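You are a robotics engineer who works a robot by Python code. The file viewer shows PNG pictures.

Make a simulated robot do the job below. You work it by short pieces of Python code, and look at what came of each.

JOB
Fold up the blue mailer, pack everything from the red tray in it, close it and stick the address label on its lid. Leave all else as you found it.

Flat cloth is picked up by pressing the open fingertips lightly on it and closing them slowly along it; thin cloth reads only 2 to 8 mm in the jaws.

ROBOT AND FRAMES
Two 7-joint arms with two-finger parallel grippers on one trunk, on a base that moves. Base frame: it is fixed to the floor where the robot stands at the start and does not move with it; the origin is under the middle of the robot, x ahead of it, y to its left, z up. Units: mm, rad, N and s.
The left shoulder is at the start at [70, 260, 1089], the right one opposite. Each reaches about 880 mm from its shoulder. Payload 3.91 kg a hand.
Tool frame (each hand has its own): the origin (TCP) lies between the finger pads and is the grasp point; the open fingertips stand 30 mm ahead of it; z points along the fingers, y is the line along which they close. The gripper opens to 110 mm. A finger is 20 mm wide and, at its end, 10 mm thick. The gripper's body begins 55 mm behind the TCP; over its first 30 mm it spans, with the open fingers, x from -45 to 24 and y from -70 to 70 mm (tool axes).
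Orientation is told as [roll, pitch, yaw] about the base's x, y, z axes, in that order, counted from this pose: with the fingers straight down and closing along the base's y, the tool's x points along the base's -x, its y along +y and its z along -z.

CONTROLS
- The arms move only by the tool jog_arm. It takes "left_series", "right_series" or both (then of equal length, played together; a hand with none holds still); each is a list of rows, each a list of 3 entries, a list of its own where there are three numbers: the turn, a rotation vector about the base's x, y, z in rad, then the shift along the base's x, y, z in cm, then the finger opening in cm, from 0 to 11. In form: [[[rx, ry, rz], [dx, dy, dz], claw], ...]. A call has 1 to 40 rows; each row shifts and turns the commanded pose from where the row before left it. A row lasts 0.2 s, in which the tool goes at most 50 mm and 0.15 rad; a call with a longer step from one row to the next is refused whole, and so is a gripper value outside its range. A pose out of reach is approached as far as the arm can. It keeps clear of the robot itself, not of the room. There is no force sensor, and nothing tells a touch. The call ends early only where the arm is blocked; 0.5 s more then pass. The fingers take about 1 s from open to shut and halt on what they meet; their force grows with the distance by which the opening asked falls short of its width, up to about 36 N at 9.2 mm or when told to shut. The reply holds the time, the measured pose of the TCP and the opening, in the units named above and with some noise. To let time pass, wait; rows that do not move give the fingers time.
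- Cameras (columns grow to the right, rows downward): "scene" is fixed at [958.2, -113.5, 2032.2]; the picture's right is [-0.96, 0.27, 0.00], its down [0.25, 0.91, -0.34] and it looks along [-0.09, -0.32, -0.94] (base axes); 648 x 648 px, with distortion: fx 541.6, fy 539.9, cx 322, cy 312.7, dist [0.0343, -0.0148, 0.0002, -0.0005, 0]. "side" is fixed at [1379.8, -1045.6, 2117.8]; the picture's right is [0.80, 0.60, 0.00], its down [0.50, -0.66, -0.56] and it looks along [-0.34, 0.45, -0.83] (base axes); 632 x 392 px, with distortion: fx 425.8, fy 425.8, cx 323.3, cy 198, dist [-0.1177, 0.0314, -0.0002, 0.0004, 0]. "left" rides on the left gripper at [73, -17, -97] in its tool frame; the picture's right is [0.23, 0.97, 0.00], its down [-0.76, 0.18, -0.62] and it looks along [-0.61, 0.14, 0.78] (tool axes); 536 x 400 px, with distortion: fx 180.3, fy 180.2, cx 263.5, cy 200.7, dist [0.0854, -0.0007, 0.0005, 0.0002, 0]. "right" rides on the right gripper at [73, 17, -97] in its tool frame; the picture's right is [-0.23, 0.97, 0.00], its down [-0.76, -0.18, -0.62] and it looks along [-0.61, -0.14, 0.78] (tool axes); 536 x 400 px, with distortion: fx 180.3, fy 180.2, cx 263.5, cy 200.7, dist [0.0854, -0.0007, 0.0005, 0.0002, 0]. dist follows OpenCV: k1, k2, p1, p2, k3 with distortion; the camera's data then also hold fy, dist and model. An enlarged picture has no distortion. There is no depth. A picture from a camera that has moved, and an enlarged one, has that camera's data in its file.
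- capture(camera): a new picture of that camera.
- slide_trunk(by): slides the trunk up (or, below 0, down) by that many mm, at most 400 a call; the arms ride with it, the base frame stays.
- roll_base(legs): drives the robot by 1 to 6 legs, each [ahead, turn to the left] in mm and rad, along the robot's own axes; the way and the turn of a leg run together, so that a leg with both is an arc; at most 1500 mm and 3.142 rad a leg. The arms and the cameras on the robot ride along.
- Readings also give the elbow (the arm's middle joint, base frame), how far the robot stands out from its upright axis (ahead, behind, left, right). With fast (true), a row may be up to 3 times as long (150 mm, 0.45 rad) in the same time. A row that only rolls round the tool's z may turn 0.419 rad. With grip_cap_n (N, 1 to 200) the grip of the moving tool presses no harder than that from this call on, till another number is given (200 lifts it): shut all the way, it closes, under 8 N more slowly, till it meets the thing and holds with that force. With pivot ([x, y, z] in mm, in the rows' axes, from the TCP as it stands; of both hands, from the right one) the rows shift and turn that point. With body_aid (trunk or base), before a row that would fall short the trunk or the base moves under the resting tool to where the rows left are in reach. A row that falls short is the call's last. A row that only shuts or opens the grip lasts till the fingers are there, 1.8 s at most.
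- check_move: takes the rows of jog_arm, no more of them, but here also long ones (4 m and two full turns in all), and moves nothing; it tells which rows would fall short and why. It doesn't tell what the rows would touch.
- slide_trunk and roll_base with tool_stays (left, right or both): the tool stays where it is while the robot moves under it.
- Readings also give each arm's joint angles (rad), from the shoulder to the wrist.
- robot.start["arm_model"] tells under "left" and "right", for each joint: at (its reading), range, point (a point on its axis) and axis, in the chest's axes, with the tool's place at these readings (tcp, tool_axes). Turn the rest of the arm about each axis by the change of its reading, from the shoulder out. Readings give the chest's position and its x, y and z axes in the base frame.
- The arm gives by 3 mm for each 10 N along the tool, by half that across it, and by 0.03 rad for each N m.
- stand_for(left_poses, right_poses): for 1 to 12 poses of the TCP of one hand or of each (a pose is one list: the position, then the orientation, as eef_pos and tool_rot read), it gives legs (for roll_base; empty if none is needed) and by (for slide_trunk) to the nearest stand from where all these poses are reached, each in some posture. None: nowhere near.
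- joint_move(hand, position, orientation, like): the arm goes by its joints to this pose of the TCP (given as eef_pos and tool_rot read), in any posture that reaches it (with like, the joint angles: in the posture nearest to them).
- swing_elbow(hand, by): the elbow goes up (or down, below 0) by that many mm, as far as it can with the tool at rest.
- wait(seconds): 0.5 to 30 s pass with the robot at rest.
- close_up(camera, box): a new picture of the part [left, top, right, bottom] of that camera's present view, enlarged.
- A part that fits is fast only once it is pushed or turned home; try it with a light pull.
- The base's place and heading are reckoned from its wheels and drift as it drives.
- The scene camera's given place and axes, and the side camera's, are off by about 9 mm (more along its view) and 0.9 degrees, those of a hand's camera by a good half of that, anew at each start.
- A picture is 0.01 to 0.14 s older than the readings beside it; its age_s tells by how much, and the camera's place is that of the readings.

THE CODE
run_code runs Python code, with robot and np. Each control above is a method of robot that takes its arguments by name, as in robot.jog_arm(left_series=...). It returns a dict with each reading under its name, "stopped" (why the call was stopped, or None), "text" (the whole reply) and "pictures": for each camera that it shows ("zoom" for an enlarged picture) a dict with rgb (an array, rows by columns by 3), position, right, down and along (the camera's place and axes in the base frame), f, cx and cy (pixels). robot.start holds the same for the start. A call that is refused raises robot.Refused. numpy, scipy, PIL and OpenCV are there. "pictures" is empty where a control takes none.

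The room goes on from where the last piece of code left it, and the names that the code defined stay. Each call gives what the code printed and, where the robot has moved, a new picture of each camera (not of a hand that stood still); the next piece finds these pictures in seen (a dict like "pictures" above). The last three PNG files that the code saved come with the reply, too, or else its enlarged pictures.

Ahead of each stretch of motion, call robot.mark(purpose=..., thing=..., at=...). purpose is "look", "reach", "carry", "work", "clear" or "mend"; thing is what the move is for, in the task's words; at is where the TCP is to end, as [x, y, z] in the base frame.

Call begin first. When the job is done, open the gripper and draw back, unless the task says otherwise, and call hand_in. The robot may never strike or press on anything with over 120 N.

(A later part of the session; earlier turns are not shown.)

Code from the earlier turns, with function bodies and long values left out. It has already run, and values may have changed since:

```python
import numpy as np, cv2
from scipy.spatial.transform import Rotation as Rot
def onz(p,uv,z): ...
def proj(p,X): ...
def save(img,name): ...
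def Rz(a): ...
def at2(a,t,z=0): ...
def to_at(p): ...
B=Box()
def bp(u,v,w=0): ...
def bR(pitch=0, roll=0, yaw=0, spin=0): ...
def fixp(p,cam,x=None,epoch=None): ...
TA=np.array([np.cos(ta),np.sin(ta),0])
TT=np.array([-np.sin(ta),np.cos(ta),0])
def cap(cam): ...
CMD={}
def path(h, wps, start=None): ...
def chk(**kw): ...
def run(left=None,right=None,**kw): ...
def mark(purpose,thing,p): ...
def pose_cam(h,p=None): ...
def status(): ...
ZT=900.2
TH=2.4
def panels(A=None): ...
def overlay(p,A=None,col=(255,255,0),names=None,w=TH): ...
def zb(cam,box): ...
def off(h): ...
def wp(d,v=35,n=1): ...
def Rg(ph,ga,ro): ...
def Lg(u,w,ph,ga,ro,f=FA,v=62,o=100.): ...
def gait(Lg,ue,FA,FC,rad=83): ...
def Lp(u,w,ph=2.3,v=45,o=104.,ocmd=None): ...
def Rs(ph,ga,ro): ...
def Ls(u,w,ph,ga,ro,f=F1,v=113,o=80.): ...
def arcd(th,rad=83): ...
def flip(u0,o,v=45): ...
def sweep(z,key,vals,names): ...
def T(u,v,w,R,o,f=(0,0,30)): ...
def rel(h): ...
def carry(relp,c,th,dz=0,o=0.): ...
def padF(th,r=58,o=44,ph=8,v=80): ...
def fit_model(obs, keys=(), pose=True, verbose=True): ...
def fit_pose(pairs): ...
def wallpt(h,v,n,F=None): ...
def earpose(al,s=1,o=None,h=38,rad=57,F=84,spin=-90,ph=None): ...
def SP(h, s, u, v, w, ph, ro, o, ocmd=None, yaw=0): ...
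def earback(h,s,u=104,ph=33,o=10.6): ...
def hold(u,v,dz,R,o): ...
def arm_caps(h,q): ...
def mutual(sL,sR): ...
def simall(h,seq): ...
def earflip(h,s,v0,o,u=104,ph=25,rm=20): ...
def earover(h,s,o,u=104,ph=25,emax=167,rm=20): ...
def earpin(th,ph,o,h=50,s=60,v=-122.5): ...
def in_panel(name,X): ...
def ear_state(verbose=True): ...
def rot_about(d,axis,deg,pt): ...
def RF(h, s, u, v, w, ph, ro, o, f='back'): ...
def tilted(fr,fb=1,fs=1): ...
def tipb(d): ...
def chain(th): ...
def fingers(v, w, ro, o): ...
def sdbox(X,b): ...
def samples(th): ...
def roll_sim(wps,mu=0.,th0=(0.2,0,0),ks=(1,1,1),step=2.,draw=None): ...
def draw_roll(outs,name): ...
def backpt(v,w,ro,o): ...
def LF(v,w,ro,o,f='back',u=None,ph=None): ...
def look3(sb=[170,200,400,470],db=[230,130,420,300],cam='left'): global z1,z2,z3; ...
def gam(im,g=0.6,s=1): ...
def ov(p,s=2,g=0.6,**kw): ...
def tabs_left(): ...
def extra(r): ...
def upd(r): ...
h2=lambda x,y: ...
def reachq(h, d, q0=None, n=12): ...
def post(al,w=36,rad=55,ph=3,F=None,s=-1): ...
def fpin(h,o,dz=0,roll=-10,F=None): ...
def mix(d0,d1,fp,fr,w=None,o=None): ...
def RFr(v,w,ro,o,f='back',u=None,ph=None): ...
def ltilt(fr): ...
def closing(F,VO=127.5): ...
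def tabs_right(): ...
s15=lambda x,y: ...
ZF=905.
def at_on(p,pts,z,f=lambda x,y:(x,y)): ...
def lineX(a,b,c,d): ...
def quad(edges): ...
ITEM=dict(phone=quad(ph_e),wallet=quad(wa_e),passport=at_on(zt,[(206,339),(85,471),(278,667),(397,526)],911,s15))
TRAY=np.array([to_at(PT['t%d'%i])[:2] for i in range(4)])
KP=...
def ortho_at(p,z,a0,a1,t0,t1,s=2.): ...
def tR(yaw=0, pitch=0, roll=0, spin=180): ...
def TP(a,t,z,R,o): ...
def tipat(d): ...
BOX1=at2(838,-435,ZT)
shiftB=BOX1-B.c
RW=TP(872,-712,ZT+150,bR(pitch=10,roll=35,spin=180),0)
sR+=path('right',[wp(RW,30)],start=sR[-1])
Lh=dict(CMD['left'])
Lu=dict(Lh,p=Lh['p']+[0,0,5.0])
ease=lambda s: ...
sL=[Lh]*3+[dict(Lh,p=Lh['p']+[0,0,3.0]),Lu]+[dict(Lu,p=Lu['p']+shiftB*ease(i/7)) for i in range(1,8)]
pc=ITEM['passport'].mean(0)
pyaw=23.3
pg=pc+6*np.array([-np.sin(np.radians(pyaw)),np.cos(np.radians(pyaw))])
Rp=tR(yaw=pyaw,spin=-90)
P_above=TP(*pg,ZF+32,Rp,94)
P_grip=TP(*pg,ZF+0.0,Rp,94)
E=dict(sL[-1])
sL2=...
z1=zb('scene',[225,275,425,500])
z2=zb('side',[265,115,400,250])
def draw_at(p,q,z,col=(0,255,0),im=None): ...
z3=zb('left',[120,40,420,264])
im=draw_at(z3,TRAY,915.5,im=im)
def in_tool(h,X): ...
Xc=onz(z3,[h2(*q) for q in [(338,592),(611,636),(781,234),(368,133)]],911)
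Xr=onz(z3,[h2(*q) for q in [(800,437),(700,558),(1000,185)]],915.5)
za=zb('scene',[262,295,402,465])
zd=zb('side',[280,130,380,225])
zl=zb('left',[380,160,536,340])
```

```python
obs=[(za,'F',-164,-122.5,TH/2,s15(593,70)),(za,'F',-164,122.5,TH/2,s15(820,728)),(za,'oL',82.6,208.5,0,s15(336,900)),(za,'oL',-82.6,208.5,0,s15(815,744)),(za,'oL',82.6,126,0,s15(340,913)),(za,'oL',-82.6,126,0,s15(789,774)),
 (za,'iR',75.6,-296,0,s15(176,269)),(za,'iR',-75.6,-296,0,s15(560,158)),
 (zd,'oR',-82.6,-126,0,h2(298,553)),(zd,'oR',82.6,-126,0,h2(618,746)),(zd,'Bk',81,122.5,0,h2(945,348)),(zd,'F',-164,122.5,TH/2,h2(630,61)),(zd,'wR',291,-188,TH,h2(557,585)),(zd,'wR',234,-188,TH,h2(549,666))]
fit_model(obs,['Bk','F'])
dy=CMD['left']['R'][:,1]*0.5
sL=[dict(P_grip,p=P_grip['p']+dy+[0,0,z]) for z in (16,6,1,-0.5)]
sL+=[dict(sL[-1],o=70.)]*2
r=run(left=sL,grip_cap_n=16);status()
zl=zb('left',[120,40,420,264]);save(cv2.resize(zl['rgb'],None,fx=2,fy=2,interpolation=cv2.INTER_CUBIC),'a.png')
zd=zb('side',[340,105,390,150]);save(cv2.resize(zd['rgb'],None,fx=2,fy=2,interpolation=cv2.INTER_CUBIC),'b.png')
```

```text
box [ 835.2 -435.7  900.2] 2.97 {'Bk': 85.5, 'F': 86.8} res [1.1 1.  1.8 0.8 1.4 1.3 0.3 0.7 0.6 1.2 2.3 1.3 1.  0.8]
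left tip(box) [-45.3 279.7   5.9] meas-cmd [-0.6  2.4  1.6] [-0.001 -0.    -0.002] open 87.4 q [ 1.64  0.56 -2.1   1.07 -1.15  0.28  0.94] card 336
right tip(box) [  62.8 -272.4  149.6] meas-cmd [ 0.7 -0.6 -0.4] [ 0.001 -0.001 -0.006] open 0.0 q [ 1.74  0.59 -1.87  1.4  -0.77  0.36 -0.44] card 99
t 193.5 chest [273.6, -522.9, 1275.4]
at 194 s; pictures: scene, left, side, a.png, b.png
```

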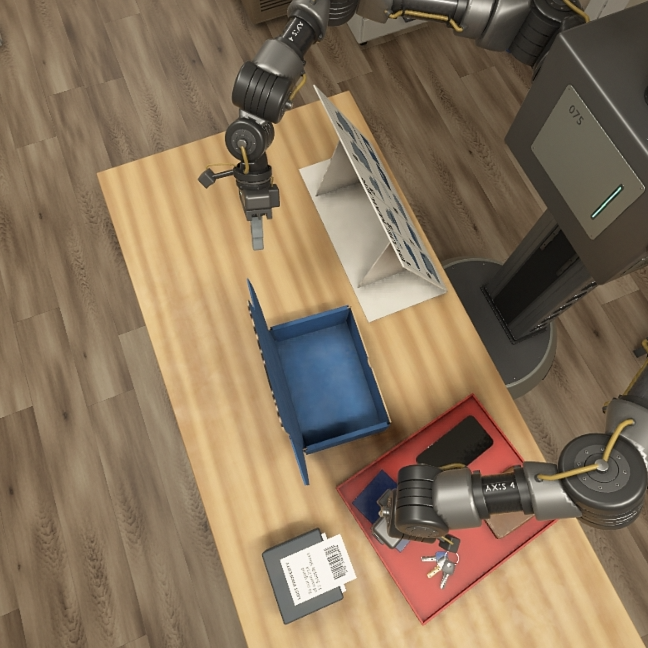

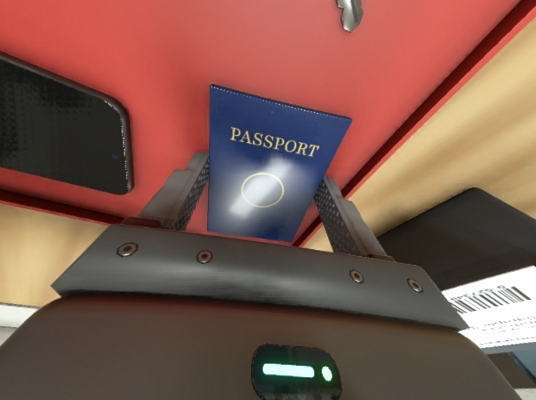

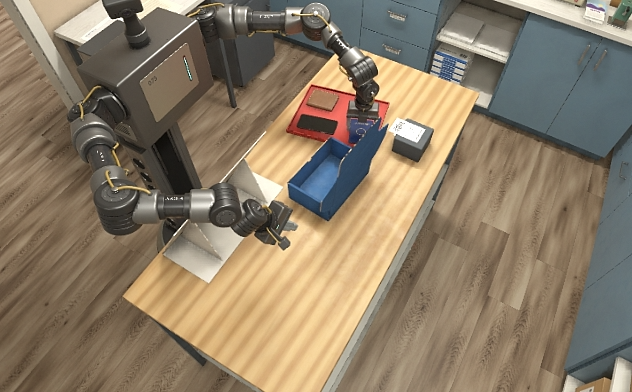

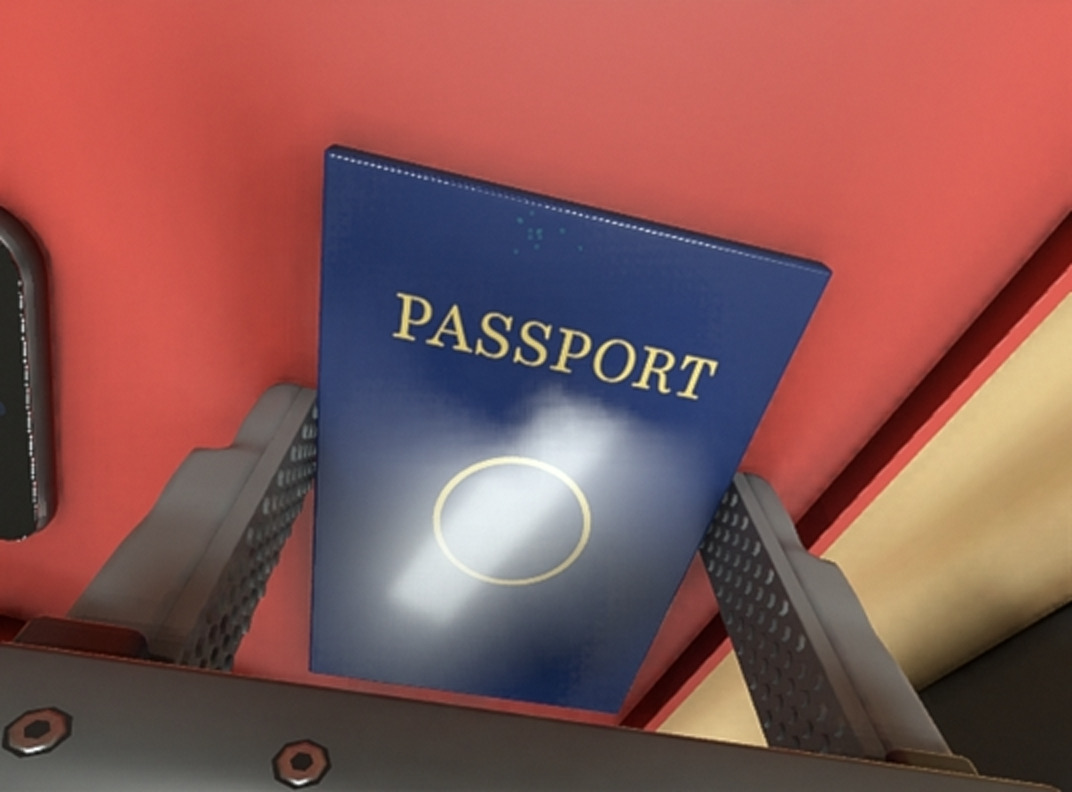

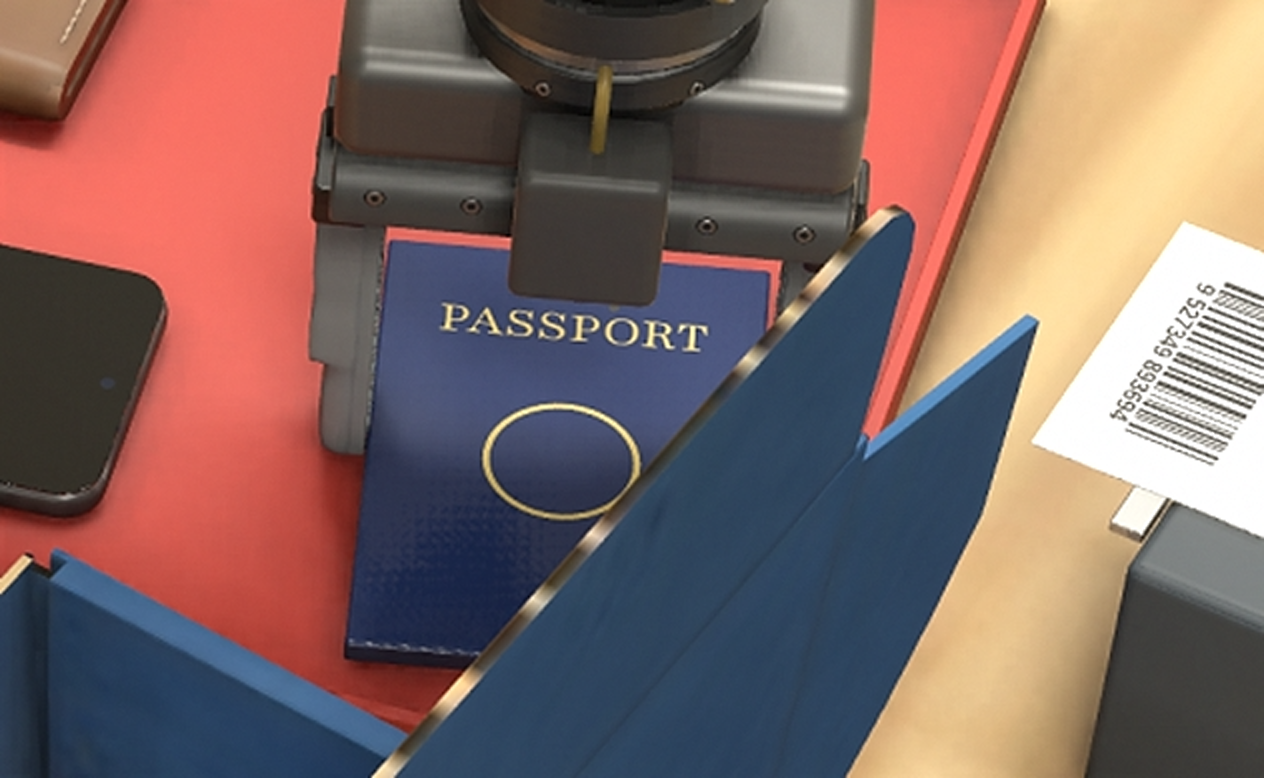

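```python
def panel_pts(A=None,names=None,step=4.):
    from matplotlib.path import Path as MP
    return None
def poly_samples(poly,step=4.):
    poly=np.array(poly,float);pts=[np.linspace(a,b,int(np.linalg.norm(b-a)/2)+2) for a,b in zip(poly,np.roll(poly,-1,0))]
    lo,hi=poly.min(0),poly.max(0);g=np.array([(x,y) for x in np.arange(lo[0],hi[0],step) for y in np.arange(lo[1],hi[1],step)])
    c=poly.astype(np.float32).reshape(-1,1,2);g=g[[cv2.pointPolygonTest(c,(float(x),float(y)),False)>0 for x,y in g]]
    return np.vstack(pts+[g])
PS={n:poly_samples(poly) for n,(T_,poly) in panels().items() if not n.startswith('slot')}
def box_pts(A=None,names=None):
    P=panels(A);out={}
    for n,s in PS.items():
        if names and n not in names: continue
        X=np.c_[s,np.full(len(s),TH/2),np.ones(len(s))]@P[n][0].T;out[n]=X[:,:3]@Rz(B.th).T+B.c
    return out
def hand_boxes(h,o,extra=()):
    cy=-17 if h=='left' else 17
    bx={'f+':((-10,o/2,8),(10,o/2+10,30)),'f-':((-10,-o/2-10,8),(10,-o/2,30)),'F+':((-10,o/2,-55),(10,o/2+15,8)),'F-':((-10,-o/2-15,-55),(10,-o/2,8)),
        'body':((-24,-max(64,o/2+16),-105),(24,max(64,o/2+16),-55)),'motor':((-45,-22,-100),(-24,22,-64)),'cam':((60,cy-17,-125),(94,cy+17,-91)),'stalk':((24,min(0,cy)-8,-140),(70,max(0,cy)+8,-110)),'wrist':((-48,-48,-230),(48,48,-105))}
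    bx.update(extra);return bx
def hand_clear(h,d,pts,extra=(),skip=()):
    best=(999,None,None)
    for n,X in pts.items():
        Y=(X-d['p'])@d['R']
        for k,(lo,hi) in hand_boxes(h,d['o'],extra).items():
            if k in skip or (k,n) in skip: continue
            q=np.maximum(np.array(lo)-Y,Y-np.array(hi));sd=(np.linalg.norm(np.maximum(q,0),axis=1)+np.minimum(q.max(1),0)).min()-1.4
            if sd<best[0]: best=(sd,k,n)
    return round(float(best[0])),best[1],best[2]
def flow(d0,d1,ztop,rad=35,vmax=40,v0=10,v1=8,acc=12,rot=(0.15,0.85),o=None,via=()):
    # up, across, down with rounded corners; returns rows
    tip=lambda d:d['p']+d['R'][:,2]*30
    a,b=tip(d0),tip(d1);W=[a,np.r_[a[:2],ztop]]+[np.array(v,float) for v in via]+[np.r_[b[:2],ztop],b]
    W=[w for i,w in enumerate(W) if i==0 or np.linalg.norm(w-W[i-1])>1e-6];C=[W[0]]
    for p0,p1,p2 in zip(W[:-2],W[1:-1],W[2:]):
        l0,l1=np.linalg.norm(p1-p0),np.linalg.norm(p2-p1);q0=p1+(p0-p1)*min(rad/l0,0.5);q1=p1+(p2-p1)*min(rad/l1,0.5)
        C+=[(1-s)**2*q0+2*s*(1-s)*p1+s*s*q1 for s in np.linspace(0,1,12)]
    C=np.array(C+[W[-1]]);S=np.r_[0,np.cumsum(np.linalg.norm(np.diff(C,axis=0),axis=1))];L=S[-1]
    rv=Rot.from_matrix(d1['R']@d0['R'].T).as_rotvec();ang=np.linalg.norm(rv)
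    ss=np.linspace(0,L,400);vr=0.135*(rot[1]-rot[0])*L/max(ang,1e-6)
    v=np.minimum(np.minimum(np.sqrt(v0**2+2*acc*ss),np.sqrt(v1**2+2*acc*(L-ss))),vmax);v=np.where((ss>rot[0]*L)&(ss<rot[1]*L),np.minimum(v,vr),v)
    tt=np.r_[0,np.cumsum(np.diff(ss)/v[1:])];n=int(np.ceil(tt[-1]));out=[]
    for i in range(1,n+1):
        s=np.interp(tt[-1]*i/n,tt,ss);t=np.array([np.interp(s,S,C[:,k]) for k in range(3)]);fr=np.clip((s/L-rot[0])/(rot[1]-rot[0]),0,1)
        R=Rot.from_rotvec(rv*fr).as_matrix()@d0['R'];out.append(dict(p=t-R[:,2]*30,R=R,o=float(d1['o'] if o is None else o(s/L))))
    return out
BP=box_pts(names=['F','Bk','lid','tuck','wL','wR','oL','sL','iL','oR','sR','iR'])
PL=T(-3,-13,3.4,bR(spin=-90),70)
sL=flow(CMD['left'],PL,ZT+116,rot=(0.12,0.62))
ex={'item':((-71,-44,24),(53,44,31))}
print([hand_clear('left',dict(d,o=88),BP,ex) for d in sL]);print(simall('left',sL),mutual(sL,[]));chk(left=sL)
for d in sL: print(tipb(d))
```

```text
[(67, 'item', 'oL'), (67, 'item', 'oL'), (67, 'item', 'sL'), (57, 'item', 'oL'), (33, 'item', 'sL'), (29, 'item', 'oL'), (29, 'item', 'oL'), (29, 'item', 'oL'), (29, 'item', 'sL'), (37, 'f-', 'F'), (35, 'f-', 'F'), (24, 'F-', 'F'), (21, 'F-', 'F'), (20, 'F-', 'F'), (18, 'body', 'F')]
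([335, 335, 329, 310, 278, 246, 216, 187, 160, 133, 115, 123, 123, 114, 110], 0, array([ 1.61, -0.01, -2.09,  0.92, -1.16,  0.34,  0.89])) [487, 489, 493, 478, 440, 402, 365, 327, 290, 252, 216, 201, 200, 201, 199]
left 15 rows; sim (np.float64(0.0), 110, array([ 1.61, -0.01, -2.09,  0.92, -1.16,  0.34,  0.89])) | every row is in reach
[-44.9 277.3  20. ]
[-44.9 277.3  46.6]
[-44.9 277.2  83. ]
[-42.2 258.8 113.4]
[-36.8 221.4 116. ]
[-31.4 183.6 116. ]
[-25.9 145.9 116. ]
[-20.5 108.1 116. ]
[-15.   70.4 116. ]
[ -9.6  32.6 116. ]
[ -4.4  -3.3 108.1]
[ -3.  -13.   72.6]
[ -3.  -13.   38.7]
[ -3.  -13.   15.6]
[ -3.  -13.    3.4]
at 194 s; pictures: scene, side
```

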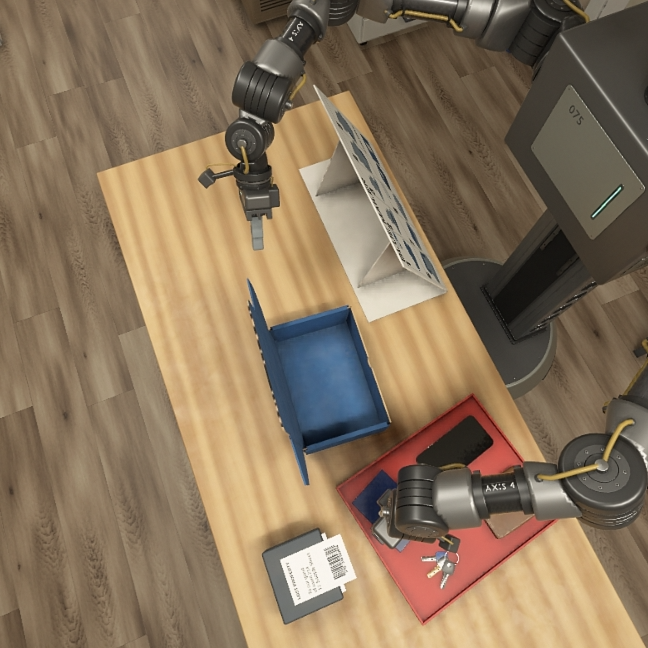

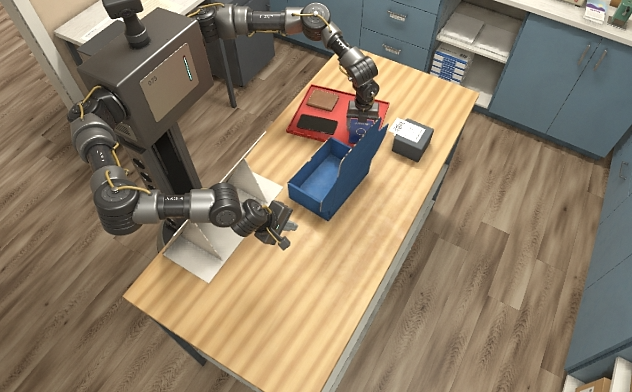

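```python
mark('carry','passport',PL['p'])
r=run(left=sL);status()
zl=fixp(cap('left'),'left');save(cv2.resize(gam(zl['rgb'],.8),None,fx=2,fy=2,interpolation=cv2.INTER_CUBIC),'a.png')
zt=zb('scene',[330,385,575,630]);im=zt['rgb'].copy()
for k in ('phone','wallet'): im=draw_at(zt,ITEM[k],914 if k=='phone' else 920,im=im)
im=draw_at(zt,TRAY,915.5,im=im);save(im,'b.png')
```

```text
left tip(box) [ -1.8 -10.4   4. ] meas-cmd [1.  2.6 0.6] [ 0.001 -0.002  0.   ] open 87.4 q [ 1.63  0.   -2.11  0.96 -1.15  0.35  0.91] card 110
right tip(box) [  63.  -272.1  149.6] meas-cmd [ 0.9 -0.3 -0.4] [ 0.    -0.001 -0.006] open 0.0 q [ 1.76  0.59 -1.86  1.4  -0.78  0.36 -0.44] card 98
t 197.0 chest [273.7, -522.5, 1268.1]
at 197 s; pictures: scene, left, side, a.png, b.png
```

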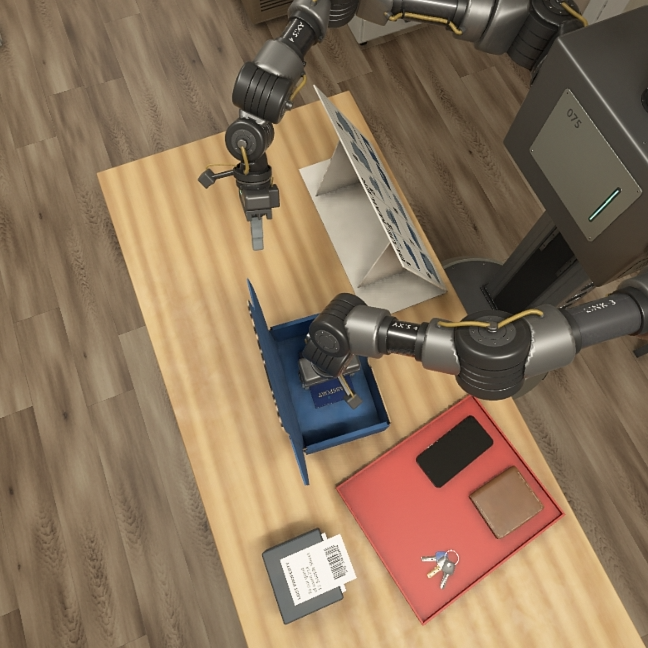

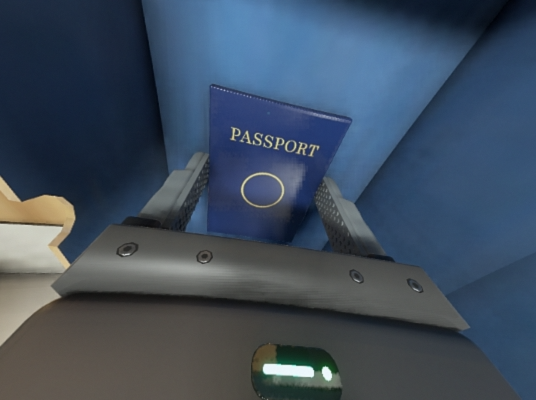

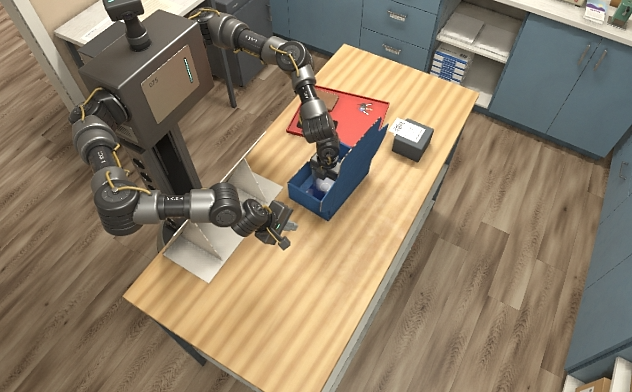

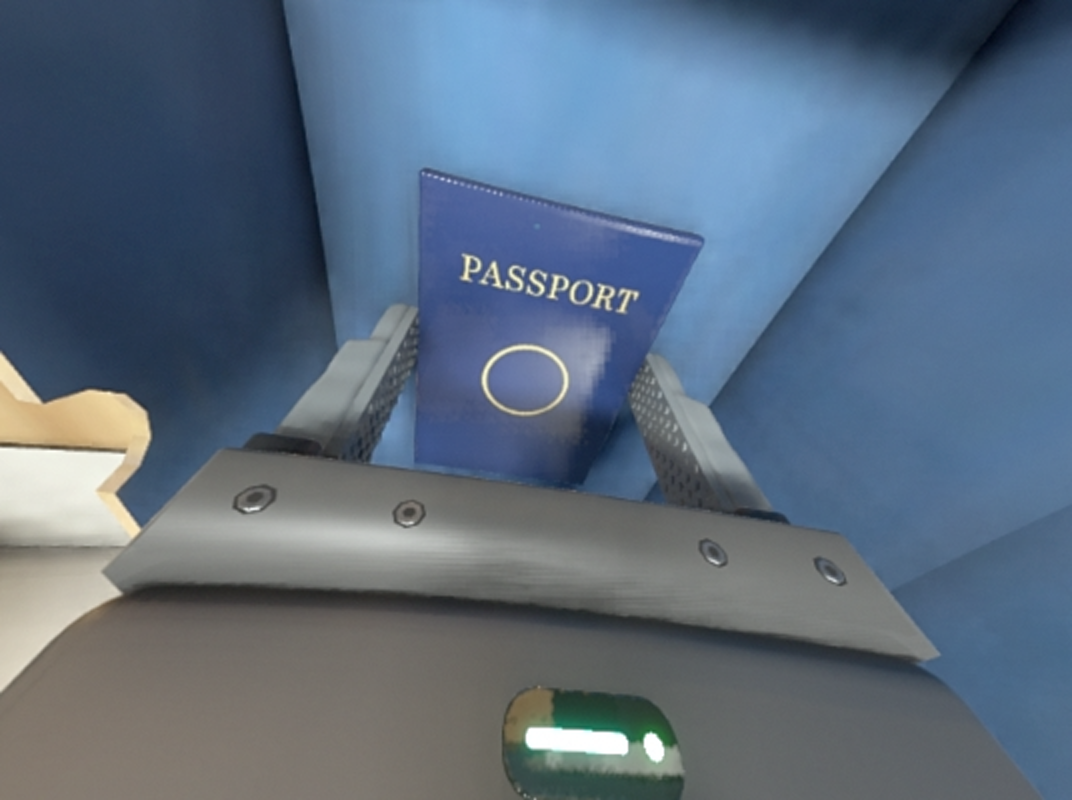

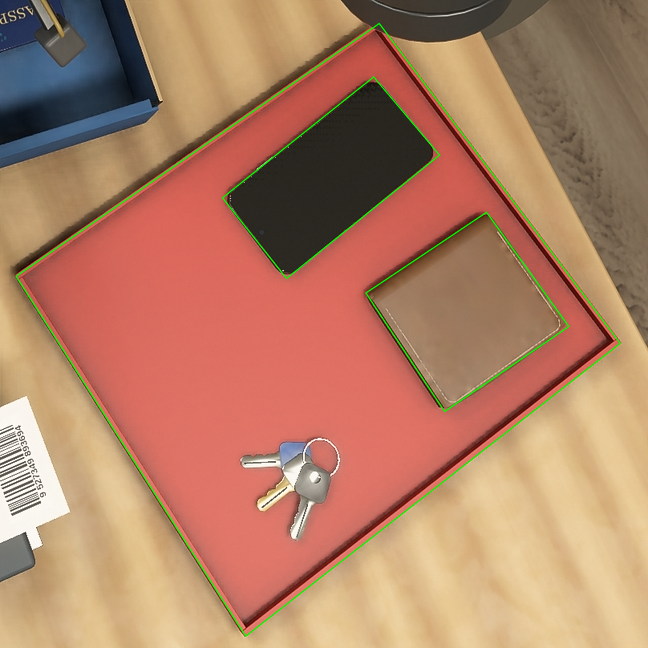

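```python
OFF=-2.3*TT+1.5*TA
def grip_pose(c,yaw,z,o):
    d=TP(c[0],c[1],z,tR(yaw=yaw,spin=180),o);d['p']=d['p']+OFF;return d
G=grip_pose(ITEM['phone'].mean(0),14.3,ZF+0.6,88)
d0=dict(CMD['left'],o=98.)
sL=[d0]+flow(d0,G,ZT+114,rot=(0.22,0.88),v1=5,o=lambda s:98 if s<0.5 else 88)
cl=[hand_clear('left',d,BP) for d in sL];print(cl);print(simall('left',sL));chk(left=sL)
assert min(c[0] for c in cl)>10
mark('reach','phone',G['p'])
r=run(left=sL+[dict(G,o=55.)]*2,grip_cap_n=18);status()
zl=fixp(cap('left'),'left');save(cv2.resize(gam(zl['rgb'],.8),None,fx=2,fy=2,interpolation=cv2.INTER_CUBIC),'a.png')
zs=zb('scene',[262,295,402,465]);save(gam(zs['rgb'],.8),'b.png')
```

```text
[(14, 'F-', 'F'), (15, 'F-', 'F'), (16, 'F-', 'F'), (22, 'f-', 'F'), (28, 'f-', 'F'), (29, 'f-', 'F'), (35, 'f-', 'F'), (49, 'f-', 'F'), (30, 'f+', 'F'), (29, 'f+', 'F'), (37, 'f+', 'F'), (61, 'f+', 'F'), (84, 'f+', 'F'), (88, 'F+', 'F'), (82, 'body', 'F'), (75, 'body', 'F'), (74, 'body', 'F')]
([109, 114, 125, 118, 109, 117, 135, 153, 160, 169, 183, 202, 221, 225, 227, 229, 231], 0, array([ 1.81,  0.77, -2.23,  1.97, -1.06, -0.02, -0.2 ]))
left 17 rows; sim (np.float64(0.0), 109, array([ 1.81,  0.77, -2.23,  1.97, -1.06, -0.02, -0.2 ])) | every row is in reach
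left tip(box) [-201.8  205.6    5.7] meas-cmd [-2.3  2.9  0.3] [-0.002  0.003  0.003] open 72.6 q [ 1.79  0.79 -2.19  1.97 -1.08 -0.03 -0.21] card 232
right tip(box) [  62.4 -273.   152.2] meas-cmd [ 0.5 -1.2  2.2] [ 0.001 -0.    -0.005] open 0.0 q [ 1.76  0.59 -1.86  1.4  -0.78  0.36 -0.44] card 98
t 202.3 chest [273.4, -522.9, 1268.3]
at 202 s; pictures: scene, left, side, a.png, b.png
```

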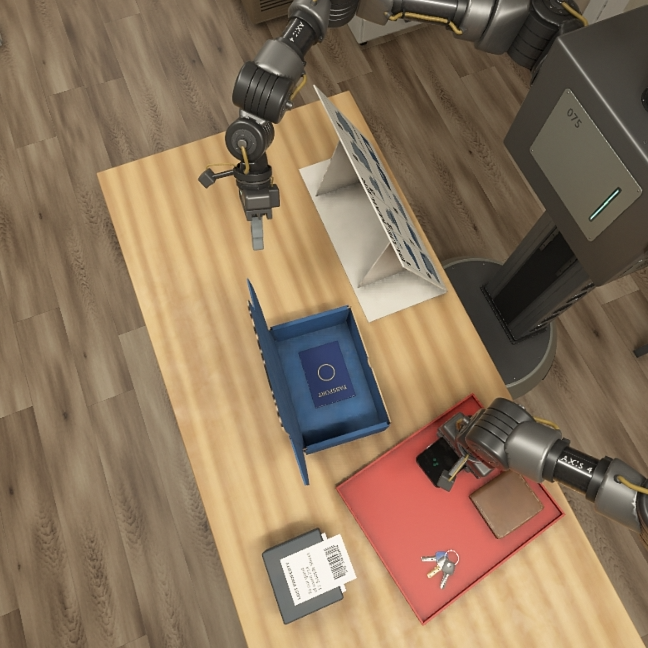

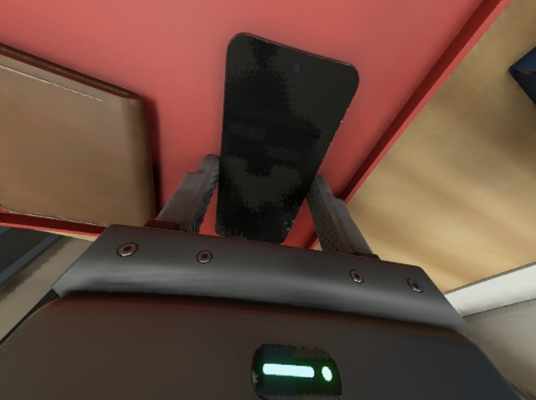

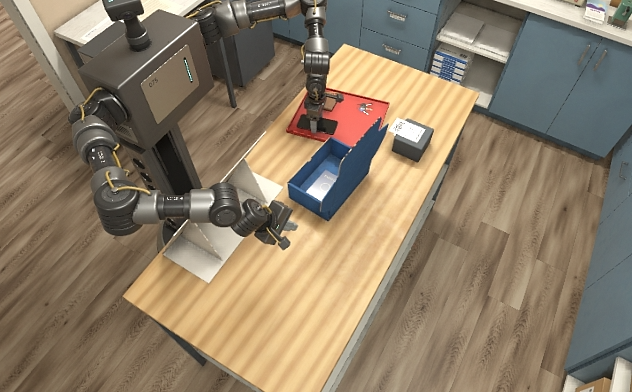

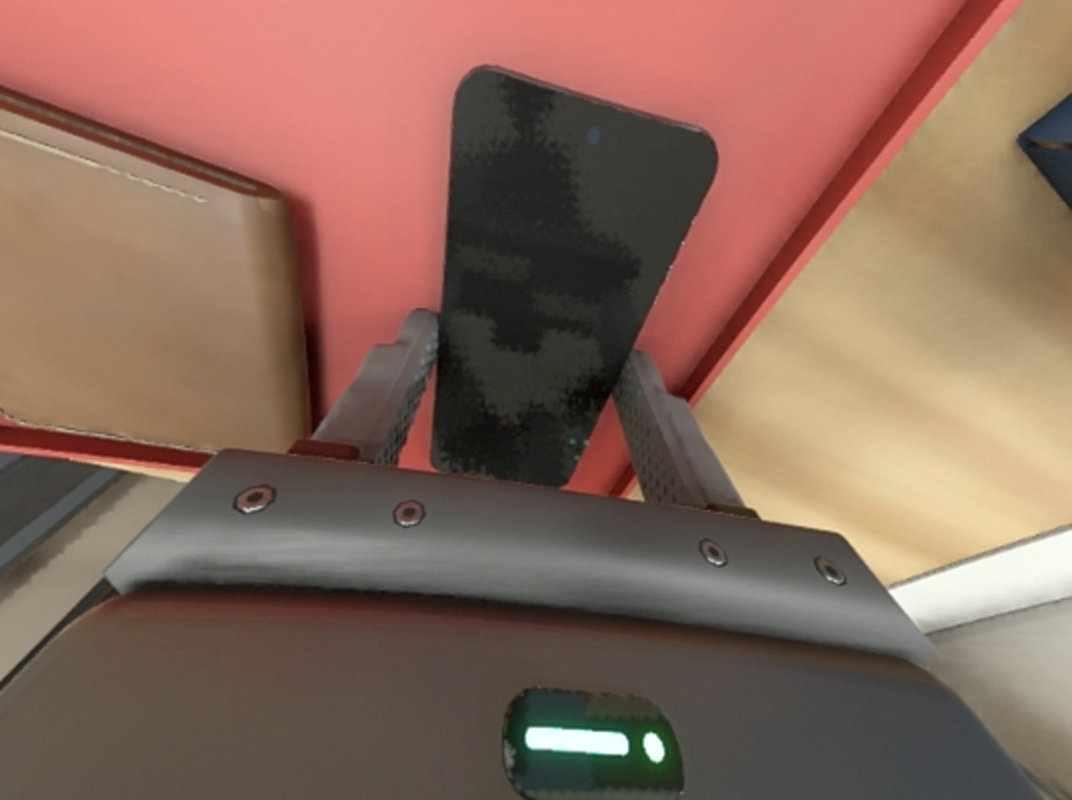

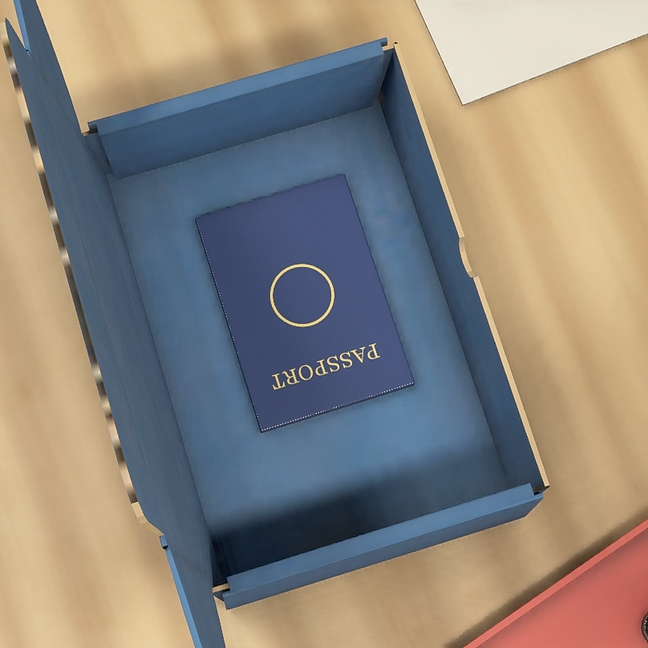

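```python
PL=T(-3,-22,9.3,bR(spin=-90),55)
sL=flow(CMD['left'],PL,ZT+116,rot=(0.1,0.74),v1=5,via=[bp(-40,70,116)])
ex={'item':((-77,-37,20),(77,37,31))}
cl=[hand_clear('left',dict(d,o=73),BP,ex) for d in sL];print(cl);print(simall('left',sL));chk(left=sL)
assert min(c[0] for c in cl)>10
mark('carry','phone',PL['p'])
r=run(left=sL);status()
zl=fixp(cap('left'),'left');save(cv2.resize(gam(zl['rgb'],.8),None,fx=2,fy=2,interpolation=cv2.INTER_CUBIC),'a.png')
zt=zb('scene',[400,420,575,630]);im=draw_at(zt,ITEM['wallet'],920);im=draw_at(zt,TRAY,915.5,im=im);save(im,'b.png')
zu=zb('side',[298,82,346,118]);save(draw_at(zu,ITEM['wallet'],920),'c.png')
```

```text
[(74, 'item', 'oL'), (74, 'item', 'oL'), (82, 'item', 'oL'), (79, 'item', 'oL'), (51, 'f+', 'F'), (31, 'f+', 'F'), (29, 'item', 'oL'), (29, 'item', 'oL'), (29, 'item', 'oL'), (29, 'item', 'oL'), (35, 'item', 'sL'), (37, 'item', 'sR'), (19, 'item', 'iR'), (19, 'item', 'iR'), (19, 'item', 'iR'), (19, 'item', 'iR')]
([229, 226, 225, 215, 198, 186, 180, 178, 164, 142, 119, 107, 119, 117, 109, 105], 0, array([ 1.63, -0.02, -2.08,  0.93, -1.18,  0.35,  0.9 ]))
left 16 rows; sim (np.float64(0.0), 105, array([ 1.63, -0.02, -2.08,  0.93, -1.18,  0.35,  0.9 ])) | every row is in reach
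left tip(box) [ -3.5 -19.5  10.7] meas-cmd [-0.5  2.6  1.4] [-0.004  0.005 -0.002] open 72.6 q [ 1.64 -0.02 -2.11  0.94 -1.16  0.37  0.91] card 108
right tip(box) [  62.8 -272.9  152. ] meas-cmd [ 0.9 -1.2  2. ] [ 0.001  0.    -0.005] open 0.0 q [ 1.76  0.59 -1.86  1.4  -0.78  0.36 -0.44] card 99
t 206.0 chest [274.1, -522.9, 1267.7]
at 206 s; pictures: scene, left, side, a.png, b.png, c.png
```

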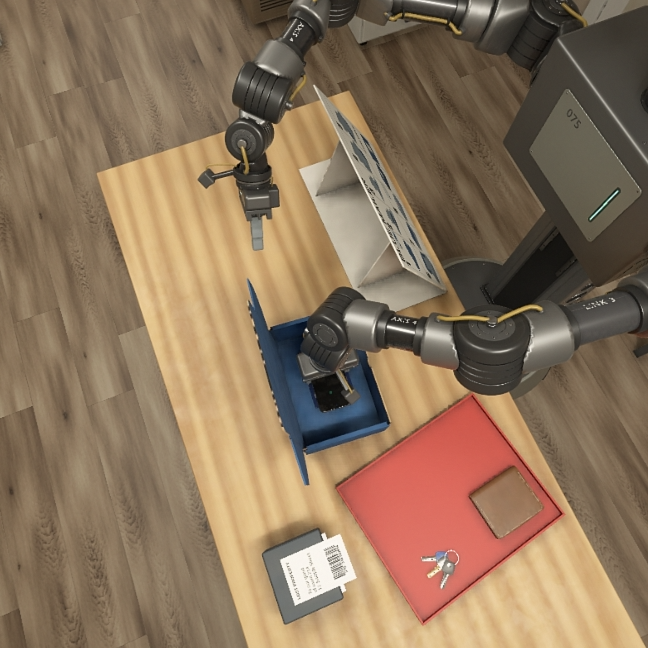

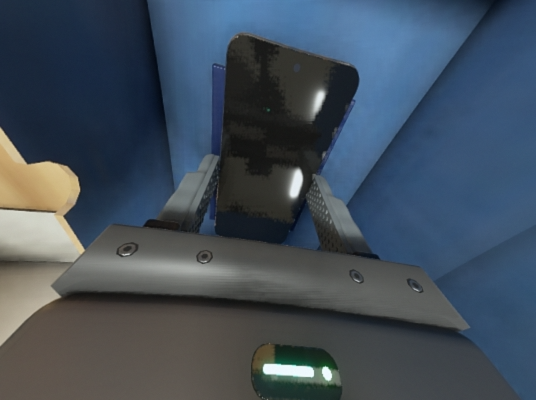

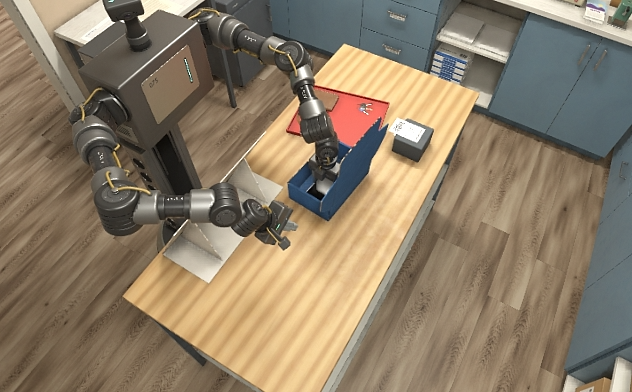

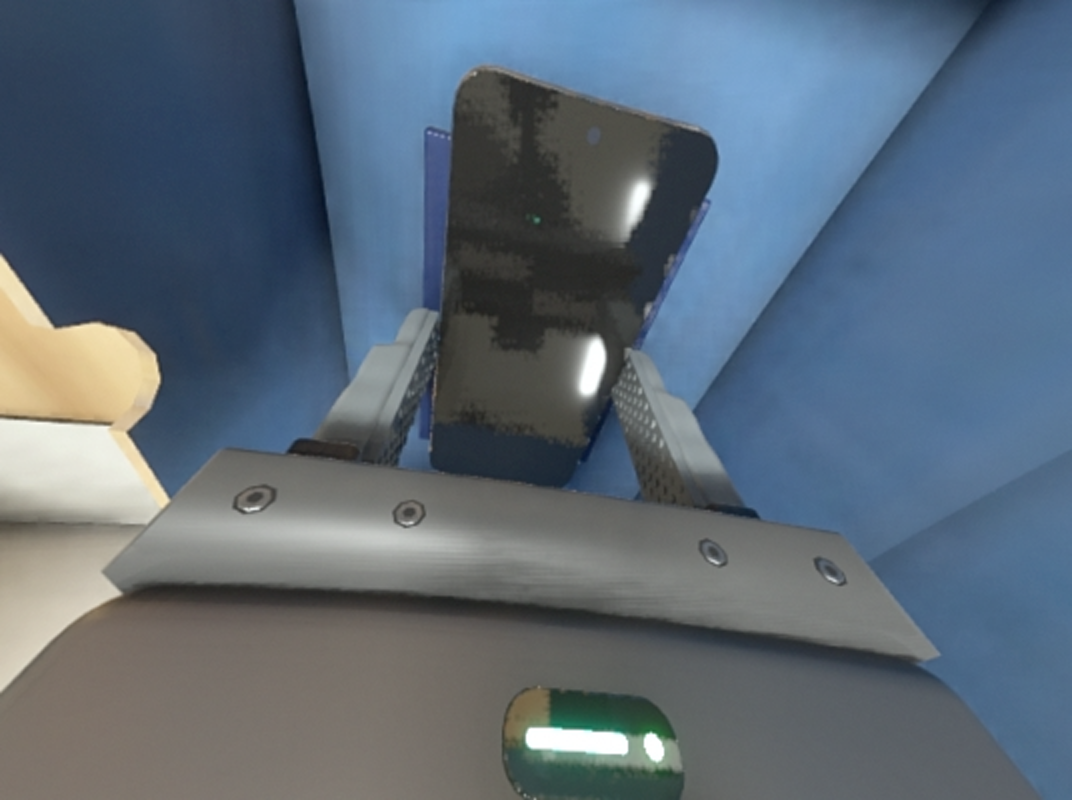

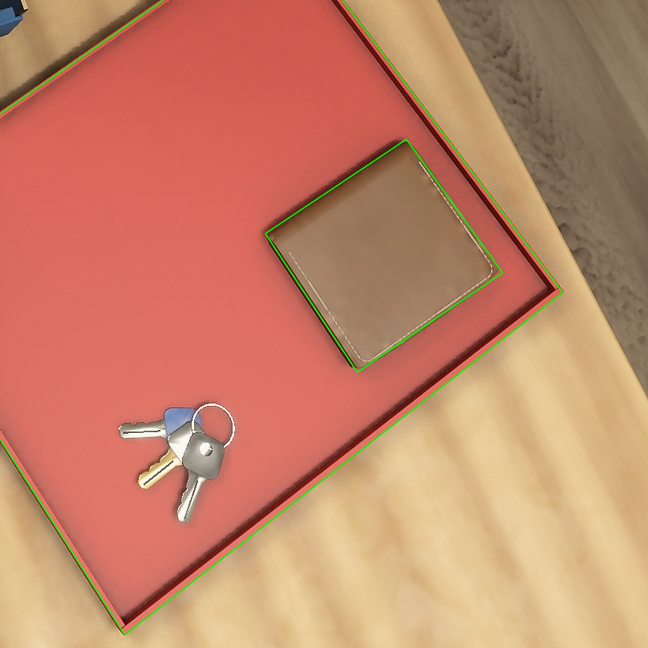

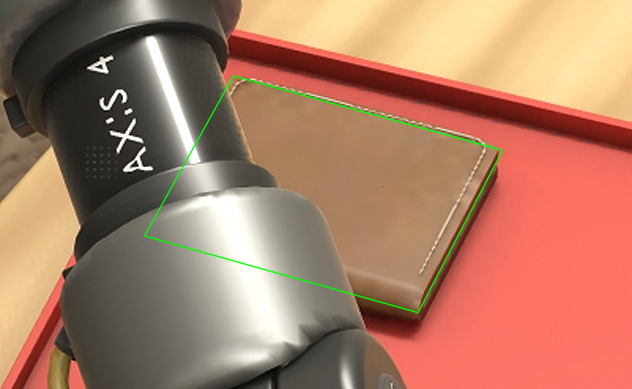

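```python
G=grip_pose(ITEM['wallet'].mean(0),8.6,ZF+2.5,107)
d0=dict(CMD['left'],o=85.)
sL=[d0]+flow(d0,G,ZT+114,rot=(0.2,0.85),v1=6,o=lambda s:85 if s<0.35 else 107)
cl=[hand_clear('left',d,BP) for d in sL];print(cl);print(simall('left',sL));chk(left=sL)
assert min(c[0] for c in cl)>10
mark('reach','wallet',G['p'])
r=run(left=sL+[dict(G,o=72.)]*2,grip_cap_n=16);status()
zl=fixp(cap('left'),'left');save(cv2.resize(gam(zl['rgb'],.8),None,fx=2,fy=2,interpolation=cv2.INTER_CUBIC),'a.png')
zs=zb('scene',[262,295,402,465]);save(gam(zs['rgb'],.8),'b.png')
```

```text
[(20, 'body', 'F'), (22, 'F-', 'F'), (23, 'F-', 'F'), (29, 'f-', 'F'), (31, 'f-', 'F'), (29, 'f-', 'F'), (34, 'f-', 'F'), (45, 'f+', 'sL'), (30, 'f+', 'sL'), (28, 'f+', 'oL'), (44, 'f+', 'oL'), (77, 'f+', 'oL'), (113, 'f+', 'F'), (152, 'f+', 'F'), (189, 'F+', 'F'), (196, 'F+', 'F'), (191, 'body', 'F'), (188, 'body', 'F'), (187, 'body', 'F')]
([105, 111, 123, 111, 104, 117, 141, 166, 181, 197, 218, 243, 272, 303, 335, 344, 344, 344, 345], 0, array([ 1.91,  1.1 , -2.33,  1.97, -1.1 , -0.03, -0.63]))
left 19 rows; sim (np.float64(0.0), 104, array([ 1.91,  1.1 , -2.33,  1.97, -1.1 , -0.03, -0.63])) | every row is in reach
left tip(box) [-256.9  321.9    9.4] meas-cmd [-0.1  2.5  2.1] [ 0.     0.002 -0.001] open 89.3 q [ 1.83  1.14 -2.19  1.96 -1.17 -0.04 -0.65] card 348
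right tip(box) [  62.5 -273.1  152.2] meas-cmd [ 0.6 -1.3  2.2] [ 0.001 -0.    -0.005] open 0.0 q [ 1.75  0.59 -1.87  1.4  -0.78  0.36 -0.44] card 96
t 212.1 chest [272.9, -522.8, 1267.9]
at 212 s; pictures: scene, left, side, a.png, b.png
```

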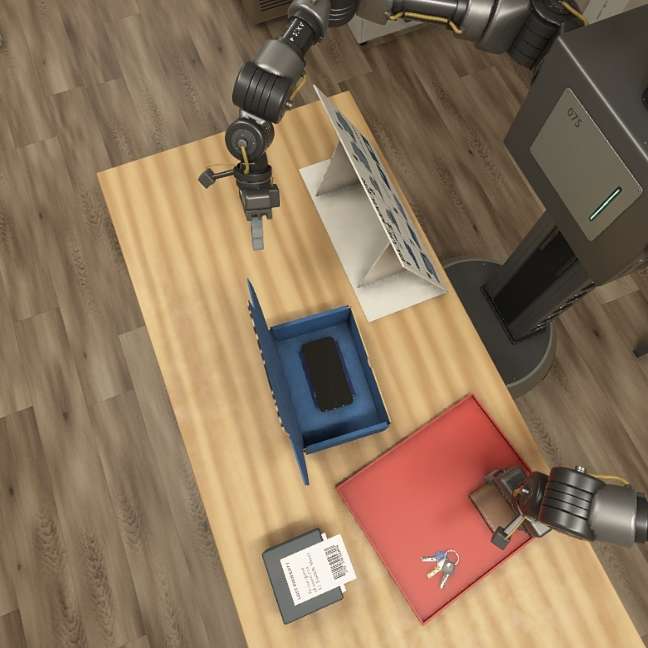

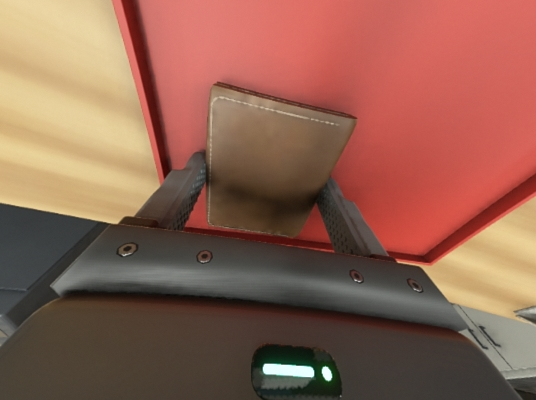

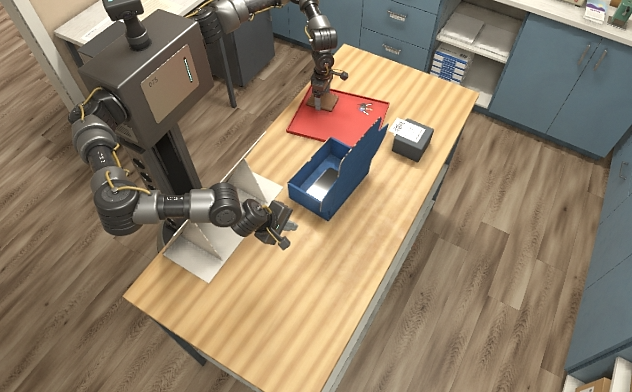

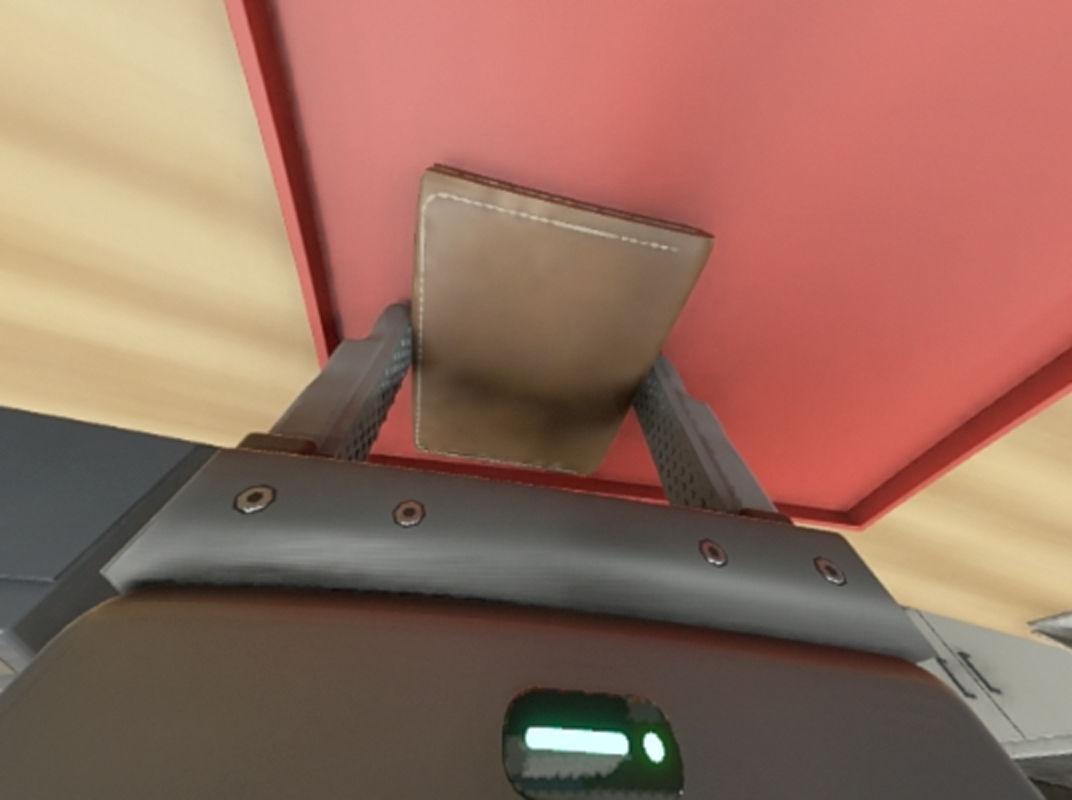

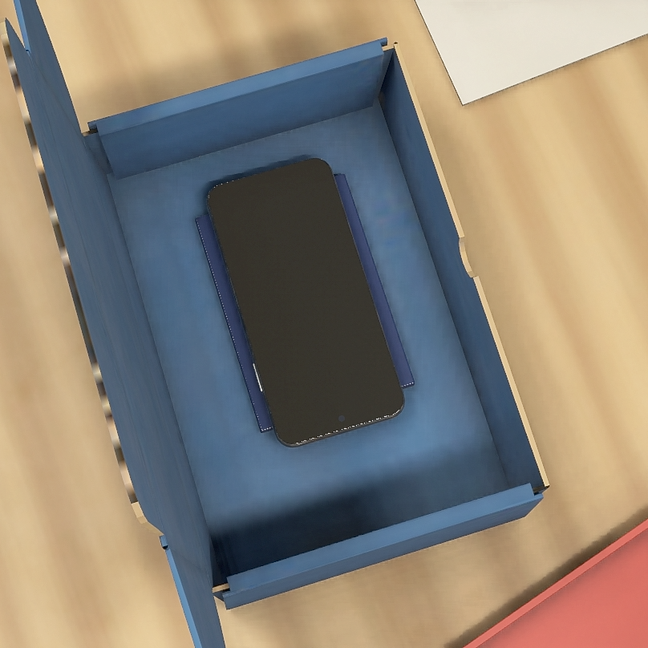

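```python
PL=T(-3,-22,21.3,bR(spin=-90),72)
sL=flow(CMD['left'],PL,ZT+118,rot=(0.1,0.76),v1=5,via=[bp(-40,70,118)])
ex={'item':((-58,-46,13),(58,46,35))}
cl=[hand_clear('left',dict(d,o=90),BP,ex) for d in sL];print(cl);print(simall('left',sL));chk(left=sL)
assert min(c[0] for c in cl)>10
mark('carry','wallet',PL['p'])
r=run(left=sL);status()
zl=fixp(cap('left'),'left');save(cv2.resize(gam(zl['rgb'],.8),None,fx=2,fy=2,interpolation=cv2.INTER_CUBIC),'a.png')
zt=zb('scene',[330,385,575,630]);im=draw_at(zt,TRAY,915.5);save(im,'b.png')
k1=zb('scene',[410,535,475,600]);im,f=ortho_at(k1,909,725,815,-80,10,s=8)
KQ={k:at_on(k1,[v],909)[0] for k,v in KP.items()}
kc=np.array([764.5,-39.5]);ky=np.radians(12)
for sg in (1,-1):
    ey=np.array([-np.sin(ky),np.cos(ky)]);ex_=np.array([np.cos(ky),np.sin(ky)])
    q=[kc+ey*sg*y+ex_*x for x,y in((-10,25),(10,25),(10,35),(-10,35))];cv2.polylines(im,[np.array([f(*p) for p in q])],True,(0,255,0),1)
save(im,'c.png')
```

```text
[(193, 'body', 'oL'), (194, 'item', 'oL'), (196, 'item', 'oL'), (182, 'item', 'oL'), (145, 'f+', 'oL'), (108, 'f+', 'oL'), (72, 'f+', 'F'), (41, 'f+', 'oL'), (27, 'item', 'oL'), (27, 'item', 'oL'), (27, 'item', 'oL'), (27, 'item', 'oL'), (32, 'item', 'F'), (36, 'f-', 'F'), (26, 'f-', 'F'), (21, 'F-', 'F'), (19, 'F-', 'F'), (19, 'F-', 'F')]
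([344, 344, 344, 325, 295, 267, 243, 223, 208, 195, 171, 145, 121, 107, 115, 123, 114, 111], 0, array([ 1.63, -0.01, -2.03,  0.92, -1.24,  0.32,  0.87]))
left 18 rows; sim (np.float64(0.0), 107, array([ 1.63, -0.01, -2.03,  0.92, -1.24,  0.32,  0.87])) | every row is in reach
left tip(box) [ -2.9 -18.1  21.6] meas-cmd [-0.2  3.8  0.3] [ 0.002 -0.003  0.001] open 89.3 q [ 1.67 -0.01 -2.12  0.98 -1.16  0.38  0.94] card 110
right tip(box) [  62.7 -273.1  152.1] meas-cmd [ 0.8 -1.3  2. ] [ 0.001  0.    -0.005] open 0.0 q [ 1.76  0.59 -1.86  1.4  -0.78  0.36 -0.44] card 97
t 216.2 chest [273.7, -523.3, 1266.3]
at 216 s; pictures: scene, left, side, a.png, b.png, c.png
```

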